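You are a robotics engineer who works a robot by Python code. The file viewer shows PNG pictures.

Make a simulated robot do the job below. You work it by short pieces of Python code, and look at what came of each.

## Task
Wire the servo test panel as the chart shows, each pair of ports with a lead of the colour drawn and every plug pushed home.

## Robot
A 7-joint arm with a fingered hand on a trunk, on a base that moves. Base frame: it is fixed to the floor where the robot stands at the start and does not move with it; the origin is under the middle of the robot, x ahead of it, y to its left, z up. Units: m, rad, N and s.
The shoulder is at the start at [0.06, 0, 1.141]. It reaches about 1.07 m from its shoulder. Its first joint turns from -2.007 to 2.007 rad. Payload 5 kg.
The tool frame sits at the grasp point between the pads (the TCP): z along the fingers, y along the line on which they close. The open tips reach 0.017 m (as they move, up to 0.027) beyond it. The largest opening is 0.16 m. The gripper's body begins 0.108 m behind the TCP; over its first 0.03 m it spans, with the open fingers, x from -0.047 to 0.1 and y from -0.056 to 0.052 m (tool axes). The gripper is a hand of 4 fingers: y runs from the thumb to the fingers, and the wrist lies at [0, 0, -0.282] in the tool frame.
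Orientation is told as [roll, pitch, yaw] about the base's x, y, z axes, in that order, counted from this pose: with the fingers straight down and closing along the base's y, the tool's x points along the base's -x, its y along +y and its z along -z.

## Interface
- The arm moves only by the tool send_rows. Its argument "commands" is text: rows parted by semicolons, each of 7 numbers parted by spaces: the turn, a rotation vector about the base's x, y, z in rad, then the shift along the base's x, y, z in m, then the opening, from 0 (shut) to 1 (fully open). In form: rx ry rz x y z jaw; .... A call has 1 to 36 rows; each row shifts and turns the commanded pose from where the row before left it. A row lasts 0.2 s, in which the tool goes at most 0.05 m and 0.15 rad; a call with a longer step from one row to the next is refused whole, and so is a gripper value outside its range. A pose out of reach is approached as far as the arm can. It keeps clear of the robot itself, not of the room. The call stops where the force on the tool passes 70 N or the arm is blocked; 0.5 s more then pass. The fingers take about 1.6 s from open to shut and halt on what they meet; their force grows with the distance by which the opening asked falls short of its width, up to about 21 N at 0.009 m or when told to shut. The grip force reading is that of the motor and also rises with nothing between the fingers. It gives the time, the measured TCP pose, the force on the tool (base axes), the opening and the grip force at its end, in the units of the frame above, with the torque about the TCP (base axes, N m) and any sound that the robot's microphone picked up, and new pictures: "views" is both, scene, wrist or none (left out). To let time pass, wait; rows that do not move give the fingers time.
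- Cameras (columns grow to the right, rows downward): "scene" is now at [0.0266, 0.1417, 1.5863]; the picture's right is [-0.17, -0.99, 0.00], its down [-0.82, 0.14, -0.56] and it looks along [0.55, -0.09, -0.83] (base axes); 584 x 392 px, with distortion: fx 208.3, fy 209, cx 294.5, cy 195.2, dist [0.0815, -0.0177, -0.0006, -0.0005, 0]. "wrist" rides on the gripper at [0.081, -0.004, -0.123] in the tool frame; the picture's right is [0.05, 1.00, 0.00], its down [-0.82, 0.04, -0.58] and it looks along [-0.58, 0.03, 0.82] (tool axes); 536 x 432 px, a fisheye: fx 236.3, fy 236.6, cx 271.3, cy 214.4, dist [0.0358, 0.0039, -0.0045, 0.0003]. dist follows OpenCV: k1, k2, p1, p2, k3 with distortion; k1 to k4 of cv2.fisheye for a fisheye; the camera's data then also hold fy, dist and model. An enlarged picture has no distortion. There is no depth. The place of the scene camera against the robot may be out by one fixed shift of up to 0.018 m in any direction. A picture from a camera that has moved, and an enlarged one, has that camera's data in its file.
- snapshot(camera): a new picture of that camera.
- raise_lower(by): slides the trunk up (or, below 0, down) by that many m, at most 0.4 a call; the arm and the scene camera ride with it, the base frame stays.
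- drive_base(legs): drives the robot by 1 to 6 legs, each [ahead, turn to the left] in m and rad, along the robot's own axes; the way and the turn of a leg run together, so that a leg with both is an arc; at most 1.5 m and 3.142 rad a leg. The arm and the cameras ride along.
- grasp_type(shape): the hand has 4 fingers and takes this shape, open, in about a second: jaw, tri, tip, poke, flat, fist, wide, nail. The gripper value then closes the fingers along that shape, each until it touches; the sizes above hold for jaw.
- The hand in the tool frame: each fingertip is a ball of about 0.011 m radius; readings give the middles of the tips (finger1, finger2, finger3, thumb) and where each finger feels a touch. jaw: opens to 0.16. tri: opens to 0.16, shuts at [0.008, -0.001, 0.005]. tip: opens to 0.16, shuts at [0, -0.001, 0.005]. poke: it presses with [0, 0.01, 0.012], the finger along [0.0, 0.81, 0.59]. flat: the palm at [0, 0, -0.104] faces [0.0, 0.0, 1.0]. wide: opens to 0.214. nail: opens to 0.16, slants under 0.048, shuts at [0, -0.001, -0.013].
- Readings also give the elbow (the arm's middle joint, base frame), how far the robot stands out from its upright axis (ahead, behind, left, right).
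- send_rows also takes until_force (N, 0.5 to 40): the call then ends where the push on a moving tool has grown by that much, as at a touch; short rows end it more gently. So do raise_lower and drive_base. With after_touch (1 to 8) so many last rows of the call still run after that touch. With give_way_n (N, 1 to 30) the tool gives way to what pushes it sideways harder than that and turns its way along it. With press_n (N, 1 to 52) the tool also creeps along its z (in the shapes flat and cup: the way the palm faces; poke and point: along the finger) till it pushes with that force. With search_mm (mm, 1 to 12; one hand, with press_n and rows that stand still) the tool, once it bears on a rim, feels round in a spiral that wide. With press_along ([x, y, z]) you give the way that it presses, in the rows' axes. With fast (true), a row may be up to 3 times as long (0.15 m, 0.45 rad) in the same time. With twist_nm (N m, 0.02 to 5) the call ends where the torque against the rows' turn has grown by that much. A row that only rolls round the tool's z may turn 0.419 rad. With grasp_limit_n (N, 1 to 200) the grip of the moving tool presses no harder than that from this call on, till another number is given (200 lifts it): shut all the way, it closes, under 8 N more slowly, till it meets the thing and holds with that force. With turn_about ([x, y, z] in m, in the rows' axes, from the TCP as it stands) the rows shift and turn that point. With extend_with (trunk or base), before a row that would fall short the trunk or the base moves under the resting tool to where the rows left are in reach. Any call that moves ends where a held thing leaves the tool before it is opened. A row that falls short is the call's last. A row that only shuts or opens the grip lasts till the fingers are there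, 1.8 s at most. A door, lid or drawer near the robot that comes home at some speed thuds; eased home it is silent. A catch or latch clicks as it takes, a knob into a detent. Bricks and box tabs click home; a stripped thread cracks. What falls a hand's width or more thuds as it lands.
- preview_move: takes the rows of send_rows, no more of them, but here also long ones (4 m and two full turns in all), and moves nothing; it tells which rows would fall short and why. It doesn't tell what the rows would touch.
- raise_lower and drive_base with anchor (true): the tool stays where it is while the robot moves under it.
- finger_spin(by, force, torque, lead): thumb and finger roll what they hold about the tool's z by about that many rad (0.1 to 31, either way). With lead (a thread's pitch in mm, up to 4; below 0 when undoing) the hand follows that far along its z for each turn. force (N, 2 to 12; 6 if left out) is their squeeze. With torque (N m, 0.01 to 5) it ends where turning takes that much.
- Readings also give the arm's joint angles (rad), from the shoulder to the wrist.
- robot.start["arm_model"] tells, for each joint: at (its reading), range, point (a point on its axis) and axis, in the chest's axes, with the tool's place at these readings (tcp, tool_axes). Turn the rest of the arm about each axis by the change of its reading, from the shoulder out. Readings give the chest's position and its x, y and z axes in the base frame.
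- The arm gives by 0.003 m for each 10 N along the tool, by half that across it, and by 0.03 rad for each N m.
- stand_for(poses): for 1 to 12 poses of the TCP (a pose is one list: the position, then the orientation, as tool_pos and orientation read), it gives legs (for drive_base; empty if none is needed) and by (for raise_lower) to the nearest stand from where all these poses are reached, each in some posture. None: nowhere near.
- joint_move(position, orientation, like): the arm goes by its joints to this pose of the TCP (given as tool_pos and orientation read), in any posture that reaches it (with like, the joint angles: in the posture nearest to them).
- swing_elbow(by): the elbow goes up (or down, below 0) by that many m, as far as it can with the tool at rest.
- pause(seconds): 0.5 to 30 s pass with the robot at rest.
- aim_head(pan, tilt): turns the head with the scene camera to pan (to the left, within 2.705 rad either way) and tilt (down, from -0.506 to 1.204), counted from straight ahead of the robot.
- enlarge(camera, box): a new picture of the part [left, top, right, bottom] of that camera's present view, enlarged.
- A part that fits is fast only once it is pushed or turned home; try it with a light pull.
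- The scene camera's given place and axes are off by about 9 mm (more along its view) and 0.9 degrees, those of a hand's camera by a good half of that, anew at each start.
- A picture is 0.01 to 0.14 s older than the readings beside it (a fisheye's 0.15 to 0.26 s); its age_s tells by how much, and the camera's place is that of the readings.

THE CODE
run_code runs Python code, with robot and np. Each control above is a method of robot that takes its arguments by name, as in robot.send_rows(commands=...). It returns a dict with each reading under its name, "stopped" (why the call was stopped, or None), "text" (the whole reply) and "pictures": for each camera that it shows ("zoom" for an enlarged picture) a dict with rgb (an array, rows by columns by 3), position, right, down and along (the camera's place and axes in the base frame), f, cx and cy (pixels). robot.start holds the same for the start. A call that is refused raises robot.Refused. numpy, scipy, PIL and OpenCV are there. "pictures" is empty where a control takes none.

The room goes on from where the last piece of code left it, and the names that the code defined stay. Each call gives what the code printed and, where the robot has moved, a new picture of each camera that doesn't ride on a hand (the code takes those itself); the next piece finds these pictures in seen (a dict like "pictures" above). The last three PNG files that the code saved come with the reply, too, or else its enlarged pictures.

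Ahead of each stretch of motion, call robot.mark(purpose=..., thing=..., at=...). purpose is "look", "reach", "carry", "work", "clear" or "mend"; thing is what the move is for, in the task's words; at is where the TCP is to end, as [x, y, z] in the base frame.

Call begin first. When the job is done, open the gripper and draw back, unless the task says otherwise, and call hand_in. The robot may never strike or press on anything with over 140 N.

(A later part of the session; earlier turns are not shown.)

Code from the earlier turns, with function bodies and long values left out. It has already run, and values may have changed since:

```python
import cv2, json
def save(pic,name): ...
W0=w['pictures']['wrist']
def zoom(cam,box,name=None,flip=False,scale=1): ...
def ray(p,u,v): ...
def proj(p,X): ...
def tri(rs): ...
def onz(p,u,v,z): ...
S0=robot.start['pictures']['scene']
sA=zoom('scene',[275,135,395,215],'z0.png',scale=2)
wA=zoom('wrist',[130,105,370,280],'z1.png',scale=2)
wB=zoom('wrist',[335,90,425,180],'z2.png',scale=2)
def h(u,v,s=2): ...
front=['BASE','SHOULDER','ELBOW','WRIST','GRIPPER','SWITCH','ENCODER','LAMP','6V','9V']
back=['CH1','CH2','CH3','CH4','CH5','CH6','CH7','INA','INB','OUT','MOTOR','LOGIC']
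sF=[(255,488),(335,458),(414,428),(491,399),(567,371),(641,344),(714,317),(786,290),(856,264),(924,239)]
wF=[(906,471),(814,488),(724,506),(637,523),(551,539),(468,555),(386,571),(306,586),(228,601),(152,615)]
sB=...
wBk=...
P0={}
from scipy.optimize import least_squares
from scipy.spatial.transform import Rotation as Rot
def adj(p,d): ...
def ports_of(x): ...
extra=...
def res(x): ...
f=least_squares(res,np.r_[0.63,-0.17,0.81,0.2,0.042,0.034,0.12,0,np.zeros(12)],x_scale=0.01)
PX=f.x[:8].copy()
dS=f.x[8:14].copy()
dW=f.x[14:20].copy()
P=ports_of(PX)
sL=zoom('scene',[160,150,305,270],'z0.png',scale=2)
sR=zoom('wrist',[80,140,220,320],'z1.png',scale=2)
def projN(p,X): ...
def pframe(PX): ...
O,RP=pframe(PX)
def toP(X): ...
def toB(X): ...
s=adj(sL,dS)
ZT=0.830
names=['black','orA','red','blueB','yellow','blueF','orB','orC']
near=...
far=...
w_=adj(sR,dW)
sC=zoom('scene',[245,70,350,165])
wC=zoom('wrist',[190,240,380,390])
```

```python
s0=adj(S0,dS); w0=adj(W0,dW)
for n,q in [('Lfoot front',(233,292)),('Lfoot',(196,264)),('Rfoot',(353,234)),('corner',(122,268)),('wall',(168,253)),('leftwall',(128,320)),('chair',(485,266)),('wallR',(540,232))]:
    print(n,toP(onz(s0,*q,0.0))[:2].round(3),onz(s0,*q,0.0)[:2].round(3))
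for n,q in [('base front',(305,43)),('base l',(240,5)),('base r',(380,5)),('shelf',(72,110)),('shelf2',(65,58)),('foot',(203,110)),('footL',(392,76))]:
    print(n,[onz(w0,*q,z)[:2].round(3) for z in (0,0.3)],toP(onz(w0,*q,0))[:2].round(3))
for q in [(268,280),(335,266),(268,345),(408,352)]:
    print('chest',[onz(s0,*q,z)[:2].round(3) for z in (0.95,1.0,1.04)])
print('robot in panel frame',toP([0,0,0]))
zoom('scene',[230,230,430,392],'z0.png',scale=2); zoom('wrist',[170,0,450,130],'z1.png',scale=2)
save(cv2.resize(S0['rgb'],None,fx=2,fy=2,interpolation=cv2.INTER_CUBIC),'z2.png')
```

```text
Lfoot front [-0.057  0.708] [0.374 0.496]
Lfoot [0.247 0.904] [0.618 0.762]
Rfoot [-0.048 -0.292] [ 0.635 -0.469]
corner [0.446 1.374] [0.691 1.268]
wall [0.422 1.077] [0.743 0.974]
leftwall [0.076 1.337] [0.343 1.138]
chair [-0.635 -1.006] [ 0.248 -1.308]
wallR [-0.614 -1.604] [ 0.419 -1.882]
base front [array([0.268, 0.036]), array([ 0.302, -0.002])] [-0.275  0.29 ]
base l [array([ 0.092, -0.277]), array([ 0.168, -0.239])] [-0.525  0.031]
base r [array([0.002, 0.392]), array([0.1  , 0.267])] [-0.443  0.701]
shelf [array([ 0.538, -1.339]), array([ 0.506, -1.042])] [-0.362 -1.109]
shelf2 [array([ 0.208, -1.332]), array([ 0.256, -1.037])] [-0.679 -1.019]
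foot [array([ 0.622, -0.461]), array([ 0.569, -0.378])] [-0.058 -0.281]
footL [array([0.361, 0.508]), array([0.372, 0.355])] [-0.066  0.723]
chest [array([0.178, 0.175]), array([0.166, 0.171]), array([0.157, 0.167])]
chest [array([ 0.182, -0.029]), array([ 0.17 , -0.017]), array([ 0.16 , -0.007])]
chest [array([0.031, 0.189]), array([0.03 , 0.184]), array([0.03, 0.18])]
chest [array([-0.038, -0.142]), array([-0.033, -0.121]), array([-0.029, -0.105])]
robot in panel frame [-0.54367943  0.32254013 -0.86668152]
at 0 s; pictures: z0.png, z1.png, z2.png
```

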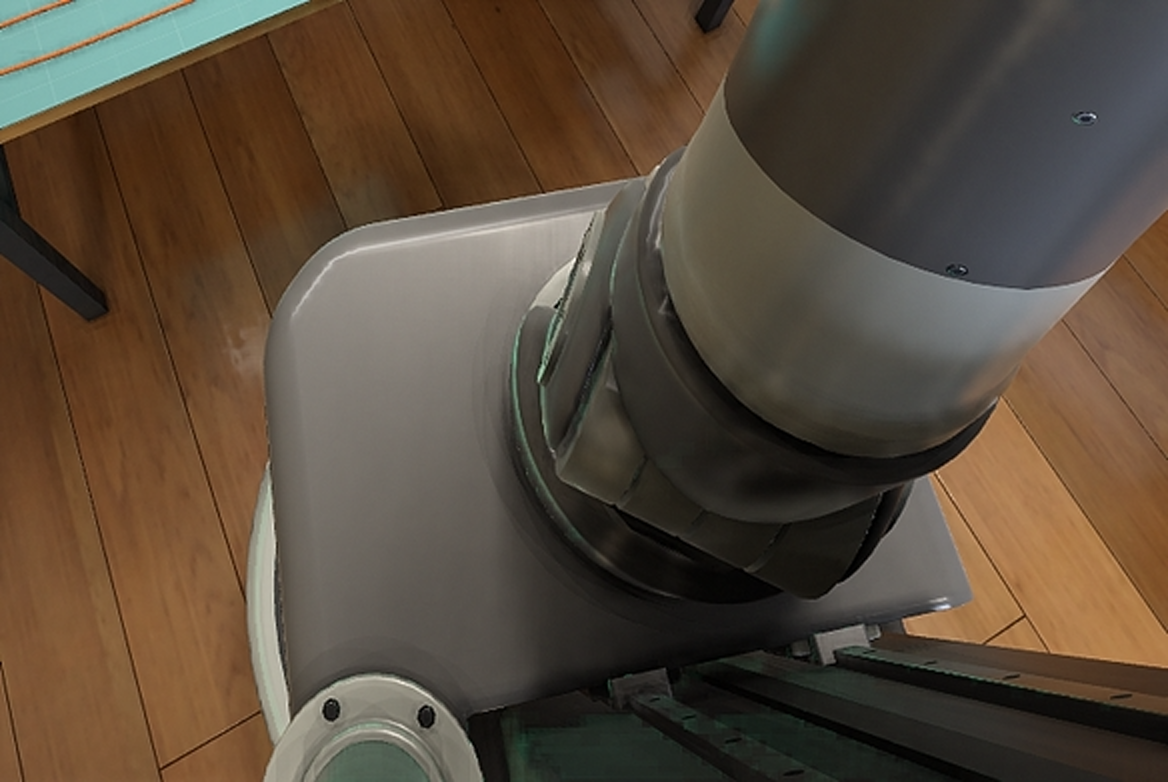

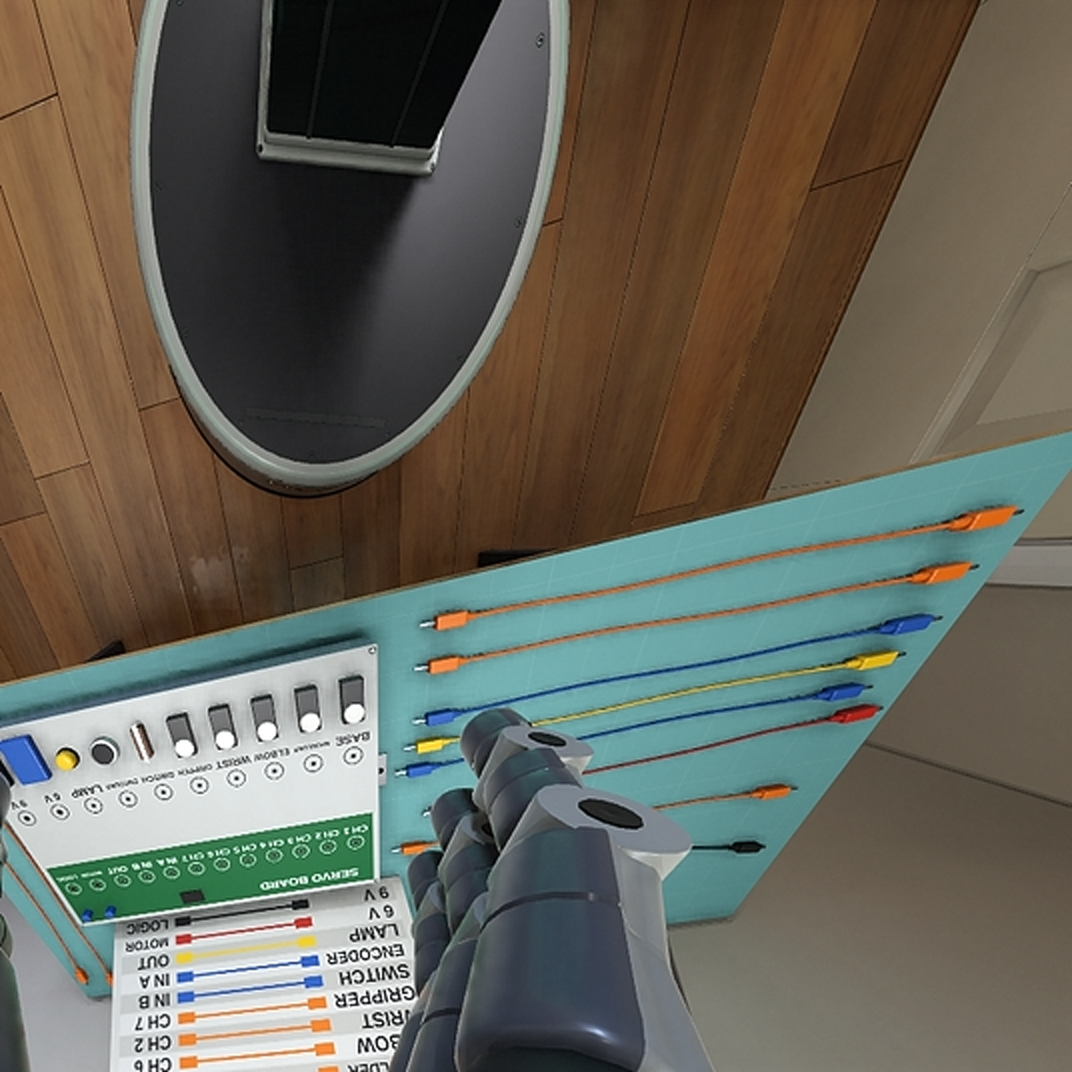

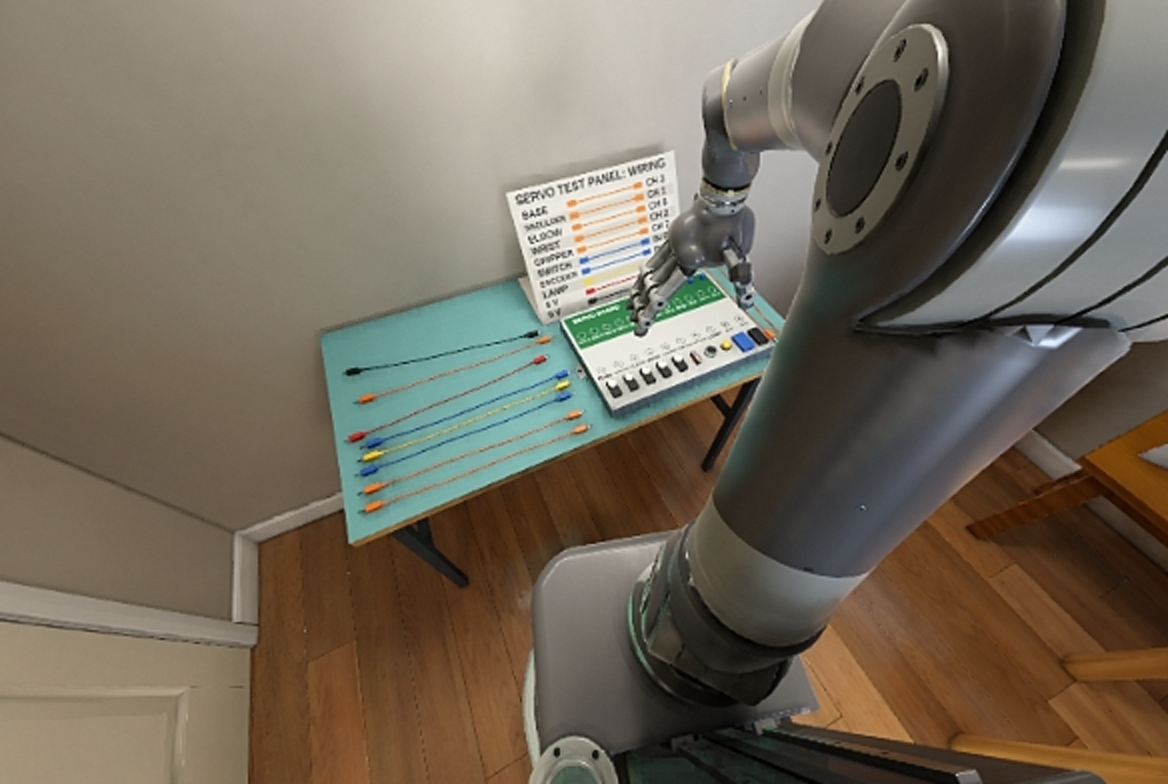

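```python
AM=robot.start['arm_model']; q0=np.array(AM['at']); QR=np.array(AM['range']); AP=np.array(AM['point']); AX=np.array(AM['axis']); AX=AX/np.linalg.norm(AX,axis=1)[:,None]
T0p=np.array(AM['tcp']); T0R=np.array(AM['tool_axes']).T
def fk(q,full=False):
    R=np.eye(3); t=np.zeros(3); pts=[]
    for i in range(7):
        pts.append(R@AP[i]+t)
        Ri=Rot.from_rotvec(AX[i]*(q[i]-q0[i])).as_matrix()
        t=t+R@(AP[i]-Ri@AP[i]); R=R@Ri
    return (R@T0p+t,R@T0R,pts) if full else (R@T0p+t,R@T0R)
R00=np.diag([-1.,1,-1])
def ori2R(o): return Rot.from_euler('xyz',o).as_matrix()@R00
def R2ori(R): return Rot.from_matrix(R@R00.T).as_euler('xyz')
def ik(p,R,qi,wq=0.02):
    def r(q):
        a,B=fk(q); return np.r_[(a-p)*10,Rot.from_matrix(B@R.T).as_rotvec()*3,wq*q[2]]
    f=least_squares(r,np.clip(qi,QR[:,0]+1e-3,QR[:,1]-1e-3),bounds=(QR[:,0],QR[:,1]))
    return f.x,np.linalg.norm(f.fun[:6])
def Rlean(az,tilt,camup):
    # panel frame; az: direction from the TCP to the wrist; camup: camera on the upper side
    a=np.array([np.cos(az),np.sin(az),0]); z=-(a*np.sin(tilt)+np.array([0,0,np.cos(tilt)]))
    x=(-a*np.cos(tilt)+np.array([0,0,np.sin(tilt)]))*(1 if camup else -1)
    return np.stack([x,np.cross(z,x),z],1)
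d=np.radians
tests={'insLOGIC':([.111,-.176,.02],Rlean(d(110),d(38),0)),'ins9V':([0,-.18,.02],Rlean(d(110),d(38),0)),'insBASE':([0,.18,.02],Rlean(d(110),d(38),0)),
'insR LOGIC':([.111,-.176,.02],Rlean(d(-90),d(38),0)),'insR BASE':([0,.18,.02],Rlean(d(-90),d(38),0)),
'nearBlack':([.188,.274,-.02],Rlean(d(80),d(52),1)),'nearOrC':([-.099,.276,-.02],Rlean(d(90),d(52),1)),
'farOnPanel':([.06,.15,.02],Rlean(d(-90),d(52),1)),'farTable':([0,.55,-.02],Rlean(d(-90),d(52),1)),
'R2far':([.322,-.276,-.02],Rlean(d(180),d(52),1)),'R2near':([-.077,-.264,-.02],Rlean(d(0),d(52),1))}
for (bu,bv,hd) in [(-0.40,0.13,0.0),(-0.40,0.10,-0.3)]:
    print('stand',bu,bv,hd)
    Rb=Rot.from_euler('z',hd).as_matrix(); c=np.array([bu,bv,1.1404-PX[2]])
    for n,(p,R) in tests.items():
        out=[]
        for q7 in (-2,0,2):
            qi=np.array([0,0.6,0,1.5,0,1.2,q7]); q,e=ik(Rb.T@(np.array(p)-c),Rb.T@R,qi)
            out.append((e,q))
        e,q=min(out,key=lambda t:round(t[0],2))
        print(' ',n,q.round(2),round(e,3))
```

```text
stand -0.4 0.13 0.0
  insLOGIC [ 0.35  0.52 -0.    2.22 -1.84  0.57  0.75] 0.0
  ins9V [ 0.48  0.4  -0.    2.51 -2.28  0.59  1.09] 0.0
  insBASE [-0.65  0.44 -0.    2.41 -1.22  0.92  0.93] 0.0
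  insR LOGIC [ 0.82  0.94 -0.    1.35 -0.06  1.67  1.62] 0.0
  insR BASE [ 1.47  1.15  1.29  2.38 -0.96  0.81 -3.  ] 0.0
  nearBlack [-0.57  1.13  0.    1.23 -1.2   1.83 -2.7 ] 0.0
  nearOrC [-0.99  0.77  0.    2.1  -0.87  1.34 -2.11] 0.0
  farOnPanel [ 0.47  0.68 -0.    2.1   0.55  1.29 -1.58] 0.0
  farTable [-0.53  0.73  0.    2.24  1.71  0.97 -1.63] 0.0
  R2far [ 0.75  0.98 -0.    1.56  1.63  0.68 -0.97] 0.0
  R2near [ 0.68  1.03 -0.    1.45 -1.07  1.76 -2.52] 0.0
stand -0.4 0.1 -0.3
  insLOGIC [-0.06  0.51 -0.    2.25 -1.78  0.63  0.76] 0.0
  ins9V [ 0.04  0.38 -0.    2.55 -2.16  0.64  1.1 ] 0.0
  insBASE [-1.04  0.48 -0.    2.31 -1.12  0.99  0.88] 0.0
  insR LOGIC [ 0.46  0.87 -0.    1.49  0.02  1.56  1.67] 0.0
  insR BASE [ 1.    1.    1.21  2.41 -0.72  0.6  -3.  ] 0.0
  nearBlack [-0.92  1.2   0.    1.07 -1.22  1.96 -2.78] 0.0
  nearOrC [-1.34  0.82  0.    1.97 -0.85  1.44 -2.17] 0.0
  farOnPanel [ 0.07  0.66  0.    2.16  0.67  1.24 -1.57] 0.0
  farTable [-0.92  0.76  0.    2.16  1.78  0.92 -1.55] 0.0
  R2far [ 0.38  0.94 -0.    1.67  1.81  0.66 -1.1 ] 0.0
  R2near [ 0.32  0.98 -0.    1.56 -1.    1.71 -2.43] 0.0
at 0 s; pictures: none, as the robot has not moved
```

```python
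def show(r,keys=('stopped','time_s','tool_pos','orientation','contact_force','moment','finger_gap','grasp_force','joint angles')):
    print({k:r.get(k) for k in keys})
robot.mark(purpose='reach',thing='black lead',at=[0.72,0.138,0.845])
r=robot.grasp_type(shape='tip'); print(r['text'])
# target stand in panel frame
tgt=toB([-0.45,0.17,0])[:2]; print(tgt, np.arctan2(tgt[1],tgt[0]), np.linalg.norm(tgt))
ang=np.arctan2(tgt[1],tgt[0]); L=np.linalg.norm(tgt)
```

```text
time_s: 0.9
tool_pos: [0.4856, -0.1217, 1.1059]
orientation: [0.001, 0.0, 0.001]
contact_force: [0.7, 0.1, -0.1]
moment: [0.04, -0.03, -0.01]
finger_gap: 0.1603
grasp_force: 0.0
shape: tip
fingertips: [[0.0307, 0.1226, -0.0135], [0.0003, 0.0907, 0.0072], [-0.0297, 0.1229, -0.014], [-0.0004, -0.0926, 0.0045]]
joint angles: [0.581, 0.086, 0.323, 1.936, -0.403, 1.326, -2.189]
elbow: [0.1258, -0.0274, 1.5219]
trunk travel left (down, up): [-0.75, 0.24]
robot x, y, heading: [0.0001, -0.0005, 0.0]
stands out: [0.551, 0.302, 0.345, 0.345]
chest position: [0.0007, 0.0001, 1.1404]
chest axes: [[1.0, 0.0, 0.0], [0.0, 1.0, 0.0], [0.0, 0.0, 1.0]]
head pan, tilt: [-0.169, 0.983]
[ 0.1292211  -0.12387992] -0.7642983135528849 0.17900929201996665
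at 1 s; pictures: scene
```

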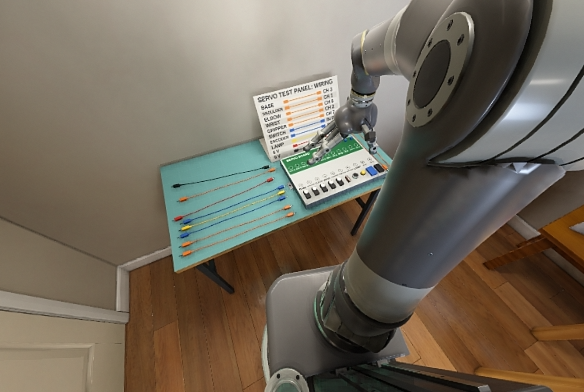

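```python
import time
wP=zoom('wrist',[358,92,402,136],'z0.png',scale=2)
sH=zoom('scene',[290,90,390,180],'z1.png',scale=2)
wH=zoom('wrist',[330,110,536,400],'z2.png',scale=1.5)
print({k:v for k,v in wP.items() if k in('f','cx','cy')})
```

```text
{'f': 1956.9, 'cx': -775.1, 'cy': 1231.3}
at 1 s; pictures: z0.png, z1.png, z2.png
```

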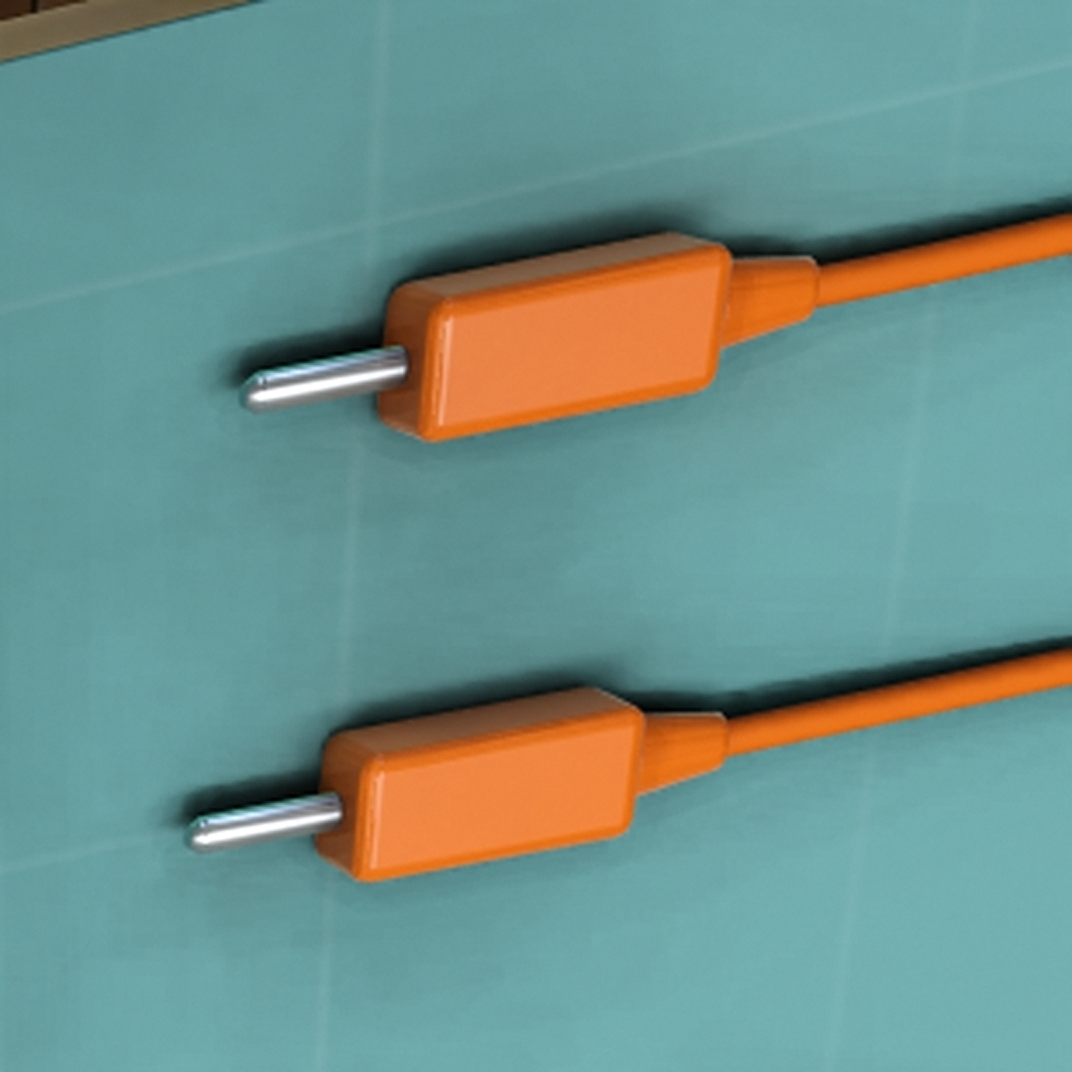

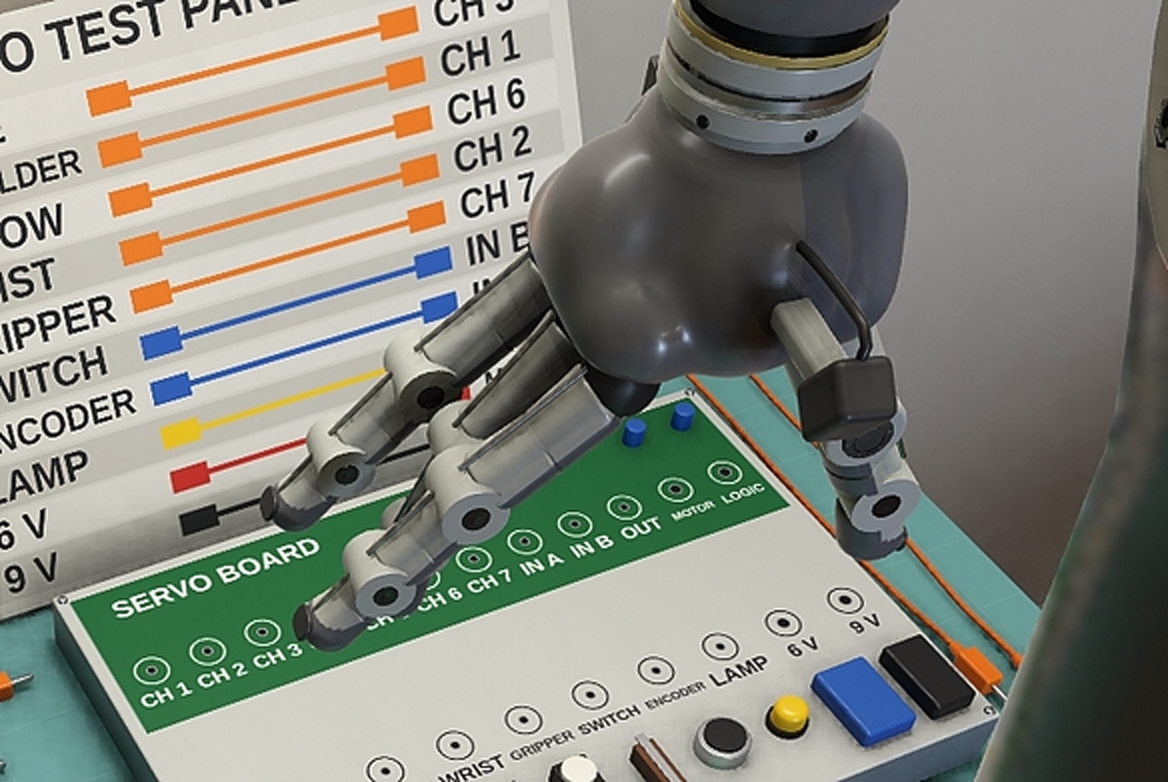

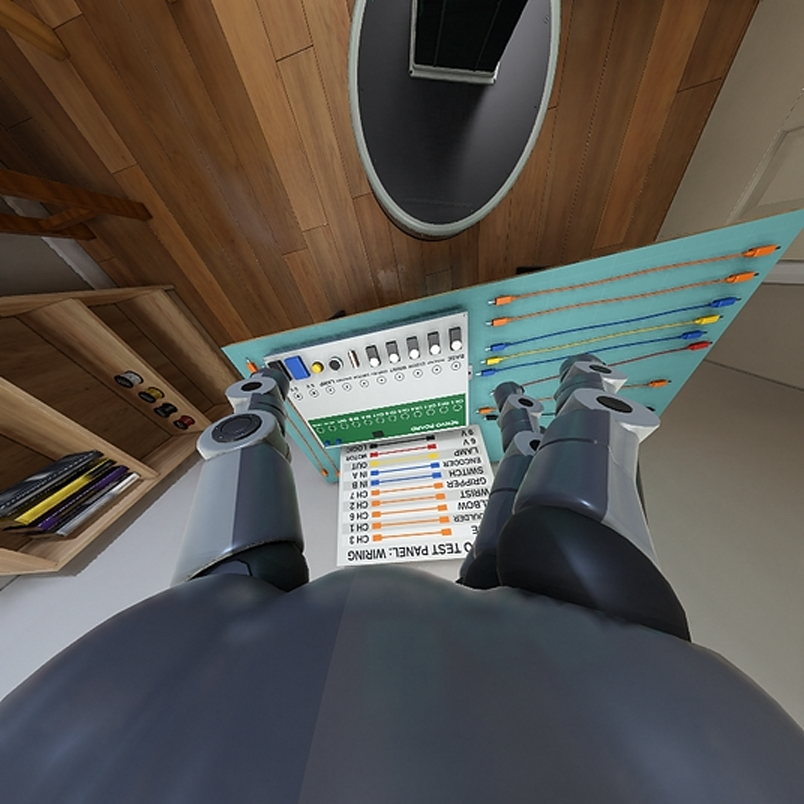

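```python
from scipy.spatial import ConvexHull
from scipy.ndimage import map_coordinates, gaussian_filter
def fib(n):
    i=np.arange(n)+0.5; ph=np.arccos(1-2*i/n); th=np.pi*(1+5**.5)*i
    return np.stack([np.cos(ph),np.cos(th)*np.sin(ph),np.sin(th)*np.sin(ph)],1)
SPH=fib(150); SG=np.array([[a,b,c] for a in(-1,1) for b in(-1,1) for c in(-1,1)],float)
CIR=np.stack([np.zeros(40),np.cos(np.arange(40)*np.pi/20),np.sin(np.arange(40)*np.pi/20)],1)
def parts(D):
    hl,hw,hh,r,Lp,rp,rt=D
    body=(SG[:,None,:]*(np.array([hl,hw,hh])-r)+SPH[None]*r).reshape(-1,3)
    tip=(CIR[:,None,:]*(rp-rt)+np.array([[np.sin(a)*rt,0,0] for a in np.linspace(0,np.pi/2,6)])[None]+CIR[:,None,:]*np.cos(np.linspace(0,np.pi/2,6))[None,:,None]*rt).reshape(-1,3)+[hl+Lp-rt,0,0]
    pin=np.r_[CIR*rp+[hl,0,0],tip]
    tail=np.r_[CIR*0.0042+[-hl,0,0],CIR*0.0026+[-hl-0.0105,0,0]]
    return [body,pin,tail]
def inhull(H,pts,m=0): return (pts@H.equations[:,:2].T+H.equations[:,2]).max(1)<m
def samples(cam,p,R,D,step=4):
    ps=parts(D); uv=[projN(cam,q@R.T+p) for q in ps]; Hs=[ConvexHull(u) for u in uv]; out=[]
    campos=(cam['position']-p)@R
    for k in (0,1):
        V=Hs[k].vertices; acc=0
        for i,j in zip(V,np.roll(V,-1)):
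            a,b=uv[k][i],uv[k][j]; L=np.linalg.norm(b-a)
            if L<1e-6: continue
            n=np.array([b[1]-a[1],a[0]-b[0]])/L
            while acc<L:
                t=acc/L; pt=a+(b-a)*t; acc+=step
                if k==0 and (inhull(Hs[1],pt[None],3)[0] or inhull(Hs[2],pt[None],4)[0]): continue
                if k==1 and inhull(Hs[0],pt[None],3)[0]: continue
                out.append((k,i,j,t,pt,n))
            acc-=L
    return out,uv,Hs
def overlay(cam,p,R,D,name=None,scale=2,pts=None,im=None):
    if im is None: im=cv2.resize(cam['rgb'],None,fx=scale,fy=scale,interpolation=cv2.INTER_CUBIC).copy()
    S=lambda u:np.round(((np.asarray(u)+0.5)*scale-0.5)*16).astype(np.int32)
    for q in parts(D):
        u=projN(cam,q@R.T+p); cv2.polylines(im,[S(u[ConvexHull(u).vertices])],True,(255,0,255),1,cv2.LINE_AA,4)
    if pts is not None:
        for u in pts: cv2.circle(im,tuple(int(a) for a in S(u)),24,(0,255,0),-1,cv2.LINE_AA,4)
    if name: save(im,name)
    return im
def colscore(rgb,col):
    f=rgb.astype(float)+6; R,G,B=f[...,0],f[...,1],f[...,2]; s=R+G+B
    if col=='orange': return np.clip((R-B)/s*2.5,-0.2,0.8)
    if col=='red': return np.clip((R-(G+B)/2)/s*2.5,-0.2,0.8)
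    if col=='blue': return np.clip((B-(R+G)/2)/s*3.5-0.15,0,0.8)
    if col=='yellow': return np.clip(((R+G)/2-B)/s*3.5,-0.1,0.8)
    if col=='black': return np.clip((110-G)/80,0,0.8)
def edges(cam,sm,col,w,usepin=True):
    sc=gaussian_filter(colscore(cam['rgb'],col),0.8); rgb=[gaussian_filter(cam['rgb'][...,c].astype(float),0.8) for c in range(3)]
    ts=np.arange(-w,w+0.01,0.25); out=[]
    for s in sm:
        k,i,j,t,pt,n=s; xy=pt+ts[:,None]*n
        if xy.min()<1 or xy[:,0].max()>sc.shape[1]-2 or xy[:,1].max()>sc.shape[0]-2: continue
        if k==0:
            v=map_coordinates(sc,xy.T[::-1],order=1); g=-np.gradient(v,ts); th=0.06
        else:
            if not usepin: continue
            v=np.stack([map_coordinates(c,xy.T[::-1],order=1) for c in rgb],1)/255; v=np.c_[v.mean(1)*0.5,(v[:,1]-v[:,0])*2]; g=np.linalg.norm(np.gradient(v,ts,axis=0),axis=1); th=0.02
        m=np.argmax(g*np.exp(-0.5*(ts/w)**2))
        if g[m]>th and 0<m<len(ts)-1: out.append((s,xy[m]))
    return out
def fitplug(cams,model,x0,col,prior=None,ws=(14,8,5,3,3),usepin=True):
    x=np.array(x0,float)
    for w in ws:
        p,R,D=model(x); E=[edges(c,samples(c,p,R,D)[0],col,w,usepin) for c in cams]
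        def r(x):
            p,R,D=model(x); ps=parts(D); o=[]
            for c,e in zip(cams,E):
                if not e: continue
                X=np.array([ps[s[0]][s[1]]*(1-s[3])+ps[s[0]][s[2]]*s[3] for s,_ in e])
                o.append(((projN(c,X@R.T+p)-np.array([q for _,q in e]))*np.array([s[5] for s,_ in e])).sum(1))
            o=np.concatenate(o); c_=max(0.7,w/4); o=np.sign(o)*c_*np.sqrt(np.log1p((o/c_)**2))
            return np.r_[o,prior(x)] if prior else o
        f=least_squares(r,x,x_scale='jac'); x=f.x
    return x,E,f
def Rflat(az): a=np.array([np.cos(az),np.sin(az),0]); c=np.array([0,0,1.]); return np.stack([a,np.cross(c,a),c],1)
cw=adj(wP,dW)
for ctr,tip in [((555,338),(243,396)),((480,783),(187,840))]:
    c=onz(cw,*h(*ctr),ZT+0.007); t=onz(cw,*h(*tip),ZT+0.007); az=np.arctan2(*(t-c)[1::-1])
    mdl=lambda x:(np.array([x[0],x[1],ZT+0.0065]),Rflat(x[2]),[x[3],x[4],x[5],x[6],x[7],x[8],x[8]*0.95])
    x,E,f=fitplug([cw],mdl,[c[0],c[1],az,0.013,0.0065,0.0065,0.0015,0.014,0.00175],'orange')
    print(x.round(5),len(E[0]),np.std(f.fun))
    im=overlay(cw,*mdl(x),pts=[q for _,q in E[0]],im=None if ctr[0]==555 else im)
save(im,'z0.png')
```

```text
[ 0.44066  0.0689  -1.34709  0.01285  0.00602  0.00637  0.00221  0.0135
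  0.00172] 135 0.22609946926262706
[ 0.47783  0.07526 -1.34361  0.01283  0.006    0.00621  0.00215  0.01312
  0.0017 ] 124 0.21279457758746906
at 1 s; pictures: z0.png
```

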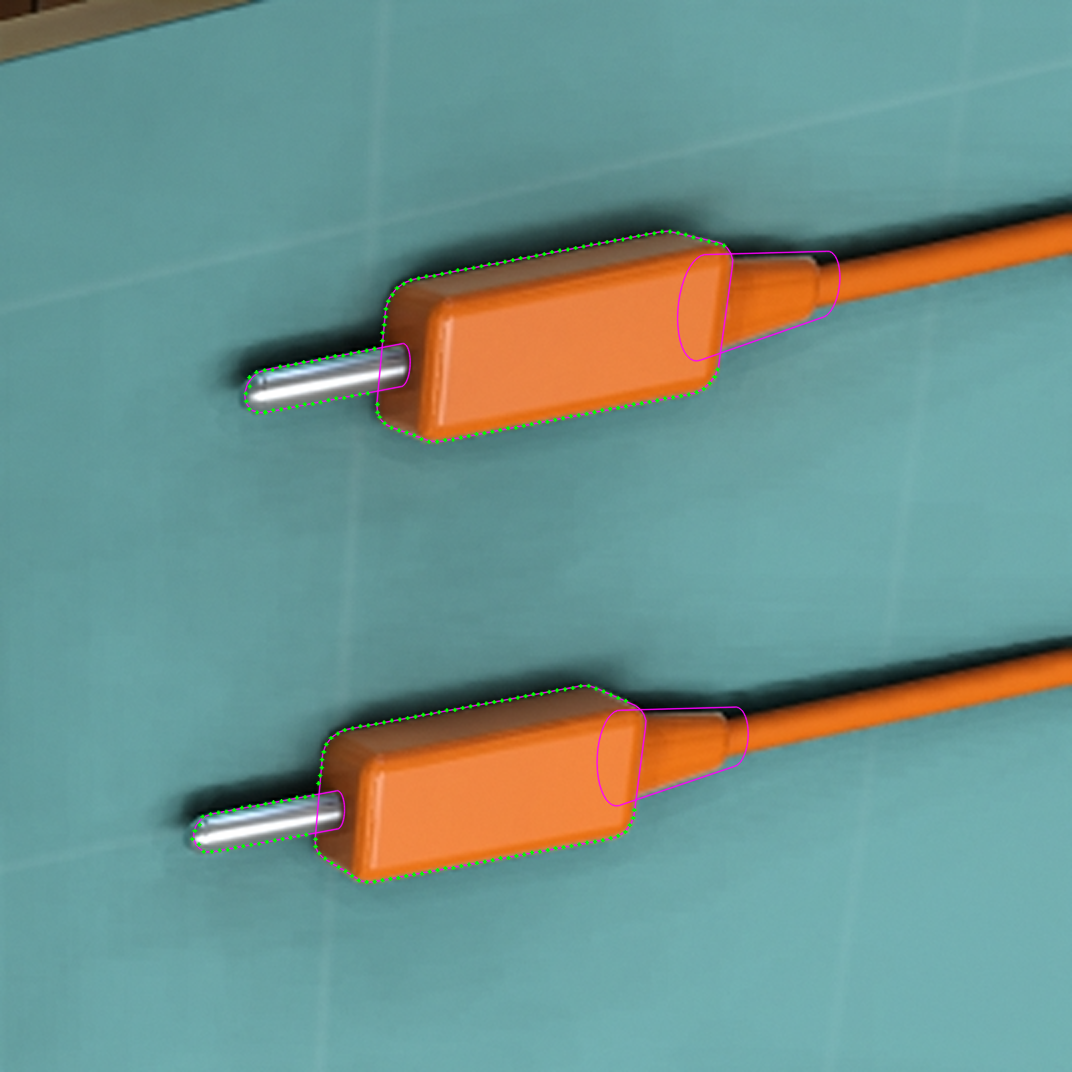

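```python
robot.mark(purpose='reach',thing='black lead',at=[0.72,0.138,0.845])
r=robot.drive_base(legs=[[0,float(ang)],[float(L),0],[0,0.62]]); print(r['text'])
S1=r['pictures']['scene']; print({k:v for k,v in S1.items() if k!='rgb'})
W1=robot.snapshot(camera='wrist')['pictures']['wrist']; save(cv2.resize(W1['rgb'],None,fx=2,fy=2,interpolation=cv2.INTER_CUBIC),'w0.png')
last=r
```

```text
time_s: 6.2
tool_pos: [0.5894, -0.3218, 1.1074]
orientation: [-0.001, -0.001, -0.159]
contact_force: [0.5, 0.9, 0.0]
moment: [0.0, -0.02, 0.04]
finger_gap: 0.1603
grasp_force: 0.1
shape: tip
fingertips: [[0.0301, 0.1239, -0.0155], [-0.0003, 0.0896, 0.0055], [-0.0299, 0.1243, -0.0146], [-0.0004, -0.0926, 0.0045]]
joint angles: [0.579, 0.087, 0.323, 1.936, -0.403, 1.325, -2.187]
elbow: [0.2473, -0.1758, 1.5231]
trunk travel left (down, up): [-0.75, 0.24]
robot x, y, heading: [0.1254, -0.1274, -0.156]
stands out: [0.552, 0.302, 0.345, 0.345]
chest position: [0.1291, -0.1277, 1.1411]
chest axes: [[0.9875, -0.1578, 0.0], [0.1578, 0.9875, 0.0002], [0.0, -0.0002, 1.0]]
head pan, tilt: [-0.171, 0.983]
{'position': array([0.1775, 0.0082, 1.5863]), 'right': array([-3.227e-01, -9.465e-01, -2.000e-04]), 'down': array([-0.7872,  0.2685, -0.5552]), 'along': array([ 0.5256, -0.1791, -0.8317]), 'f': 208.3, 'cx': 294.5, 'cy': 195.2, 'fy': 209.0, 'dist': array([ 0.0815, -0.0177, -0.0006, -0.0005,  0.    ]), 'model': 'radial', 'age_s': 0.014}
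at 6 s; pictures: scene, w0.png
```

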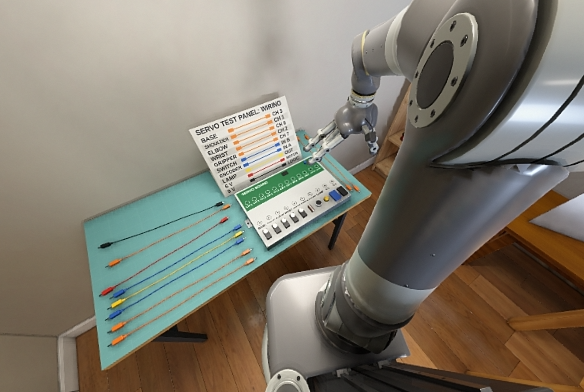

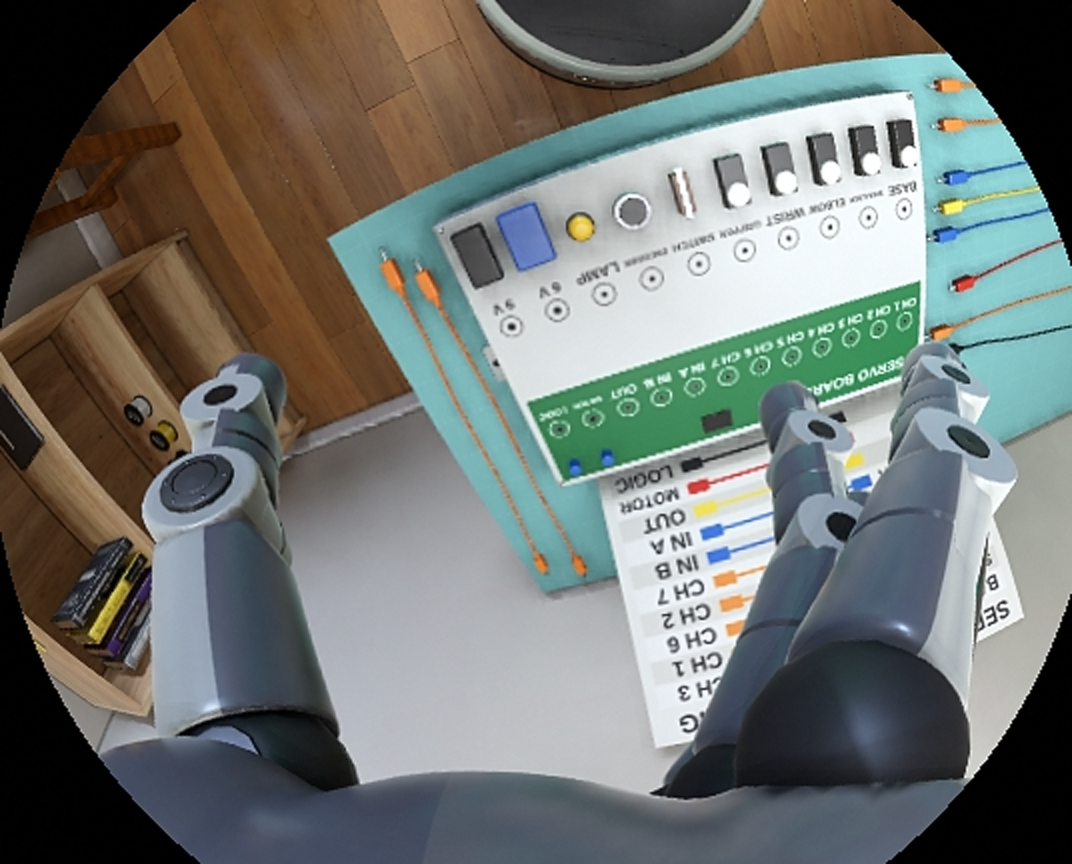

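```python
def camR(p):
    M=np.stack([p['right'],p['down'],p['along']],1); U,_,V=np.linalg.svd(M); return U@V
def setcam(p,pos,R):
    q=dict(p); q['position']=pos; q['right'],q['down'],q['along']=R[:,0],R[:,1],R[:,2]; return q
def cal(p,d):
    R=camR(p); return setcam(p,np.array(p['position'])+R@d[:3],R@Rot.from_rotvec(d[3:6]).as_matrix())
def tocam(p,dw):
    R=camR(p); return np.r_[R.T@dw[:3],R.T@dw[3:]]
CAL={'scene':tocam(S0,dS),'wrist':tocam(W0,dW)}
FULL={'scene':S0,'wrist':W0}
def fullcam(kind,p): return setcam(FULL[kind],p['position'],camR(p))
def ortho(cam,c,half=0.016,res=0.00015):
    g=np.arange(-half,half+res/2,res); U,V=np.meshgrid(g,g)
    X=c+U[...,None]*RP[:,0]+V[...,None]*RP[:,1]; uv=projN(cam,X).astype(np.float32)
    return cv2.remap(cam['rgb'],uv[...,0],uv[...,1],cv2.INTER_LINEAR),g
RR=0.0088
def ring(cam,c,dark,search=0.006):
    im,g=ortho(cam,c,half=RR+0.002+search); res=g[1]-g[0]
    f=np.log(im[...,0].astype(np.float32)+25); f=cv2.GaussianBlur(f,(0,0),1.2)-cv2.GaussianBlur(f,(0,0),6); f=-f if dark else f
    f=np.clip(f,-0.05,0.15)
    n=int((RR+0.0015)/res); yy,xx=np.mgrid[-n:n+1,-n:n+1]*res; T=np.exp(-0.5*((np.hypot(xx,yy)-RR)/0.0003)**2).astype(np.float32); T/=T.sum()
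    M=cv2.matchTemplate(f,T,cv2.TM_CCORR); j,i=np.unravel_index(M.argmax(),M.shape); c0=np.array([g[i+n],g[j+n]])
    f=np.log(im[...,0].astype(np.float32)+25); f=cv2.GaussianBlur(f,(0,0),1.2)-cv2.GaussianBlur(f,(0,0),6); f=-f if dark else f
    th=np.arange(60)*np.pi/30; rs=np.arange(RR-0.001,RR+0.001,res/3); dirs=np.stack([np.cos(th),np.sin(th)],1)
    pts=c0+rs[None,:,None]*dirs[:,None,:]; v=map_coordinates(f,[(pts[...,1]-g[0])/res,(pts[...,0]-g[0])/res],order=3)
    m=v.argmax(1); ok=(v.max(1)>0.02)&(m>0)&(m<len(rs)-1); q=pts[np.arange(60),m][ok]
    if ok.sum()<25: return None
    ff=least_squares(lambda x:(np.linalg.norm(q-x[:2],axis=1)-x[2])/1e-4,[*c0,RR],loss='cauchy',x_scale=1e-3)
    inl=(np.abs(ff.fun)<2).sum()
    if inl<34: return None
    return c+ff.x[0]*RP[:,0]+ff.x[1]*RP[:,1],ff.x[2],inl
def zoomat(kind,ref,pts,margin=0.014,minw=0):
    fc=cal(fullcam(kind,ref),CAL[kind]); pts=np.atleast_2d(pts)
    uv=projN(fc,(pts[:,None,:]+np.r_[np.eye(3),-np.eye(3)][None]*margin).reshape(-1,3)); Hh,Ww=FULL[kind]['rgb'].shape[:2]
    lo,hi=uv.min(0),uv.max(0); c=(lo+hi)/2; s=np.maximum(hi-lo,minw)/2
    box=[max(0,c[0]-s[0]),max(0,c[1]-s[1]),min(Ww,c[0]+s[0]),min(Hh,c[1]+s[1])]
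    if box[2]-box[0]<8 or box[3]-box[1]<8: return None
    return zoom(kind,box)
def detect(kind,ref,names=None,search=0.006,grp=3,use=None):
    out={}; fc=cal(fullcam(kind,ref),CAL[kind]); Hh,Ww=FULL[kind]['rgb'].shape[:2]
    for row in (front,back):
        ns=[n for n in row if (names is None or n in names)]
        ns=[n for n in ns if np.all(projN(fc,P[n])>12) and np.all(projN(fc,P[n])<[Ww-12,Hh-12]) and ((P[n]-fc['position'])@fc['along'])/np.linalg.norm(P[n]-fc['position'])>0.5]
        for i in range(0,len(ns),grp):
            z=use if use is not None else zoomat(kind,ref,[P[n] for n in ns[i:i+grp]],0.012+search)
            if z is None: continue
            c=cal(z,CAL[kind])
            for n in ns[i:i+grp]:
                o=ring(c,P[n],row is front,search)
                if o is not None and abs(o[1]-RR)<0.0006:
                    dd=(o[0]-c['position'])@camR(c); out[n]=(dd/np.linalg.norm(dd),o[1],o[2],(o[0]-P[n])@RP)
    return out
RR=0.0091
OBS=[]
o=detect('wrist',W1,search=0.008); print({n:(round(v[1],5),v[2],(v[3][:2]*1000).round(1).tolist()) for n,v in o.items()}); ow1=o
o=detect('scene',S1,search=0.012,grp=5); print({n:(round(v[1],5),v[2],(v[3][:2]*1000).round(1).tolist()) for n,v in o.items()}); os1=o
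z=zoomat('wrist',W1,[P['9V'],P['6V'],P['LAMP']]); c=cal(z,CAL['wrist'])
save(np.hstack([ortho(c,P[n],res=0.0001)[0] for n in ('9V','6V','LAMP')]),'z0.png')
```

```text
{'BASE': (np.float64(0.00899), np.int64(60), [2.4, -1.8]), 'SHOULDER': (np.float64(0.00905), np.int64(60), [2.4, -2.4]), 'ELBOW': (np.float64(0.00904), np.int64(60), [2.4, -2.9]), 'WRIST': (np.float64(0.00903), np.int64(60), [2.5, -3.3]), 'GRIPPER': (np.float64(0.00902), np.int64(60), [2.5, -3.7]), 'SWITCH': (np.float64(0.00893), np.int64(60), [2.6, -3.8]), 'ENCODER': (np.float64(0.00899), np.int64(60), [2.6, -4.2]), 'LAMP': (np.float64(0.00898), np.int64(60), [2.6, -4.3]), '6V': (np.float64(0.00896), np.int64(60), [2.6, -4.3]), '9V': (np.float64(0.00896), np.int64(60), [2.7, -4.3]), 'CH1': (np.float64(0.00897), np.int64(60), [3.3, -3.1]), 'CH2': (np.float64(0.00895), np.int64(60), [3.2, -3.4]), 'CH3': (np.float64(0.00894), np.int64(60), [3.1, -3.6]), 'CH4': (np.float64(0.00896), np.int64(60), [3.3, -3.6]), 'CH5': (np.float64(0.00894), np.int64(60), [3.2, -3.8]), 'CH6': (np.float64(0.00894), np.int64(60), [3.2, -3.9]), 'CH7': (np.float64(0.00898), np.int64(58), [3.0, -3.9]), 'INA': (np.float64(0.0089), np.int64(60), [2.9, -4.0]), 'INB': (np.float64(0.0089), np.int64(60), [2.8, -3.9]), 'OUT': (np.float64(0.00888), np.int64(60), [2.8, -3.8]), 'MOTOR': (np.float64(0.00894), np.int64(59), [2.7, -5.5]), 'LOGIC': (np.float64(0.00882), np.int64(60), [2.6, -6.3])}
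{'BASE': (np.float64(0.00893), np.int64(60), [1.4, -2.6]), 'SHOULDER': (np.float64(0.009), np.int64(60), [1.4, -2.9]), 'ELBOW': (np.float64(0.00899), np.int64(60), [1.5, -3.0]), 'WRIST': (np.float64(0.00898), np.int64(60), [1.5, -3.2]), 'GRIPPER': (np.float64(0.00899), np.int64(60), [1.5, -3.3]), 'SWITCH': (np.float64(0.00891), np.int64(60), [1.5, -3.2]), 'ENCODER': (np.float64(0.00898), np.int64(60), [1.5, -3.4]), 'LAMP': (np.float64(0.00897), np.int64(60), [1.6, -3.4]), '6V': (np.float64(0.00898), np.int64(60), [1.6, -3.4]), '9V': (np.float64(0.00897), np.int64(60), [1.7, -3.4]), 'CH1': (np.float64(0.00892), np.int64(60), [2.2, -3.3]), 'CH2': (np.float64(0.00892), np.int64(60), [2.1, -3.3]), 'CH3': (np.float64(0.00892), np.int64(60), [2.0, -3.3]), 'CH4': (np.float64(0.00891), np.int64(60), [2.0, -3.3]), 'CH5': (np.float64(0.00891), np.int64(60), [1.9, -3.3]), 'CH6': (np.float64(0.0089), np.int64(60), [2.0, -3.1]), 'CH7': (np.float64(0.00897), np.int64(60), [2.0, -2.9]), 'INA': (np.float64(0.00891), np.int64(60), [2.0, -2.9]), 'INB': (np.float64(0.00891), np.int64(60), [1.9, -2.8]), 'OUT': (np.float64(0.00891), np.int64(60), [1.9, -2.6]), 'MOTOR': (np.float64(0.00896), np.int64(59), [2.0, -4.4]), 'LOGIC': (np.float64(0.00883), np.int64(60), [1.9, -5.2])}
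at 6 s; pictures: z0.png
```

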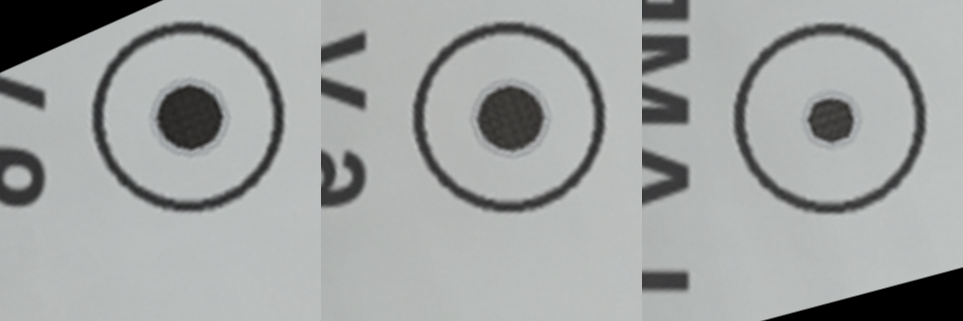

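```python
RR=0.009; ALL=front+back
ow0=detect('wrist',W0,use=wA); os0=detect('scene',S0,use=sA); print(len(ow0),len(os0))
def addobs(kind,ref,o,pre=False): OBS.append(dict(kind=kind,pos=np.array(ref['position']),R=camR(ref),names=list(o),d=np.array([v[0] for v in o.values()]),pre=pre))
OBS=[]; addobs('wrist',W0,ow0,True); addobs('scene',S0,os0,True); addobs('wrist',W1,ow1); addobs('scene',S1,os1)
def bundle(verbose=True,sp=0.0008,sr=0.002):
    global P,O,RP,PX
    def unpack(x): return np.c_[x[:44].reshape(22,2),np.full(22,x[44])],{'wrist':x[45:51],'scene':x[51:57]},x[57:60],x[60:].reshape(-1,6)
    def r(x):
        Q,C,b,N=unpack(x); o=[]
        for ob,n in zip(OBS,N):
            d=C[ob['kind']]; pos=ob['pos']+ob['R']@d[:3]+n[:3]; R=Rot.from_rotvec(n[3:]).as_matrix()@ob['R']@Rot.from_rotvec(d[3:]).as_matrix()
            if ob['pre']: Rz=Rot.from_euler('z',b[2]).as_matrix(); pos=Rz@pos+[b[0],b[1],0]; R=Rz@R
            v=(Q[[ALL.index(k) for k in ob['names']]]-pos)@R; dist=np.linalg.norm(v,axis=1,keepdims=True)
            e=(v/dist-ob['d'])/np.hypot(0.00015,0.00005/dist); o.append(np.sign(e.ravel())*2*np.sqrt(np.log1p((e.ravel()/2)**2)))
            o.append(n[:3]/sp); o.append(n[3:]/sr)
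        o+=[C['wrist'][:3]/0.004,C['wrist'][3:]/0.007,C['scene'][:3]/0.01,C['scene'][3:]/0.012,b/0.004]
        return np.concatenate(o)
    x0=np.r_[np.array([P[n][:2] for n in ALL]).ravel(),P['BASE'][2],CAL['wrist'],CAL['scene'],np.zeros(3+6*len(OBS))]
    f=least_squares(r,x0,x_scale=1e-3); Q,C,b,N=unpack(f.x); sd=np.sqrt(np.diag(np.linalg.inv(f.jac.T@f.jac)))
    P={n:q for n,q in zip(ALL,Q)}; CAL.update(C)
    o=Q[:10].mean(0); e=np.polyfit(Q[:10,1],Q[:10,0],1)[0]; PX[:3]=o; PX[3]=-np.arctan(e); O,RP=pframe(PX)
    if verbose:
        print('rms',np.sqrt(np.mean(f.fun**2)).round(2),'O',O.round(4),'yaw',PX[3].round(4),'sd',sd[[8,9,44]].round(4))
        print('wrist',C['wrist'].round(4),sd[45:51].round(4)); print('scene',C['scene'].round(4),'base',b.round(4)); print((N[-4:]*1000).round(1))
    return f
f=bundle()
print({n:(toP(P[n])[:2]*1000).round(1).tolist() for n in ALL})
def colscore_ok(): pass
zb=zoomat('scene',S1,[toB([0.188,0.274,-0.03]),toB([0.16,0.255,-0.03])],0.04); save(cv2.resize(zb['rgb'],None,fx=2,fy=2,interpolation=cv2.INTER_CUBIC),'z0.png')
zy=zoomat('wrist',W1,[toB([0.02,0.265,-0.03]),toB([-0.06,0.27,-0.03]),toB([0.109,0.287,-0.03])],0.02); save(cv2.resize(zy['rgb'],None,fx=2,fy=2,interpolation=cv2.INTER_CUBIC),'z1.png')
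```

```text
15 12
rms 0.3 O [ 0.6151 -0.1779  0.8641] yaw 0.2584 sd [0.0045 0.0042 0.0067]
wrist [ 0.0023 -0.0002  0.0018 -0.0051 -0.0013  0.0011] [0.0037 0.0037 0.0039 0.0018 0.0036 0.0047]
scene [ 0.0166 -0.0024 -0.0102  0.0165  0.0033  0.0057] base [ 0.0008 -0.0017 -0.0002]
[[ 0.3 -0.1 -0.4  0.7 -1.  -0.1]
 [-0.3  0.1 -0.1  0.1 -0.4 -0.1]
 [-0.2  0.3  0.3 -0.6  0.7 -0.1]
 [ 0.2 -0.2  0.2 -0.2 -0.  -0.1]]
{'BASE': [-0.0, 182.5], 'SHOULDER': [0.0, 141.9], 'ELBOW': [-0.0, 101.3], 'WRIST': [0.0, 60.7], 'GRIPPER': [0.0, 20.2], 'SWITCH': [-0.0, -20.2], 'ENCODER': [0.0, -60.9], 'LAMP': [-0.0, -101.4], '6V': [-0.0, -141.9], '9V': [0.0, -182.4], 'CH1': [112.6, 180.4], 'CH2': [112.5, 147.8], 'CH3': [112.5, 115.2], 'CH4': [112.6, 82.6], 'CH5': [112.6, 49.9], 'CH6': [112.6, 17.3], 'CH7': [112.5, -15.2], 'INA': [112.5, -48.0], 'INB': [112.5, -80.6], 'OUT': [112.5, -113.2], 'MOTOR': [112.4, -147.6], 'LOGIC': [112.4, -181.2]}
at 6 s; pictures: z0.png, z1.png
```

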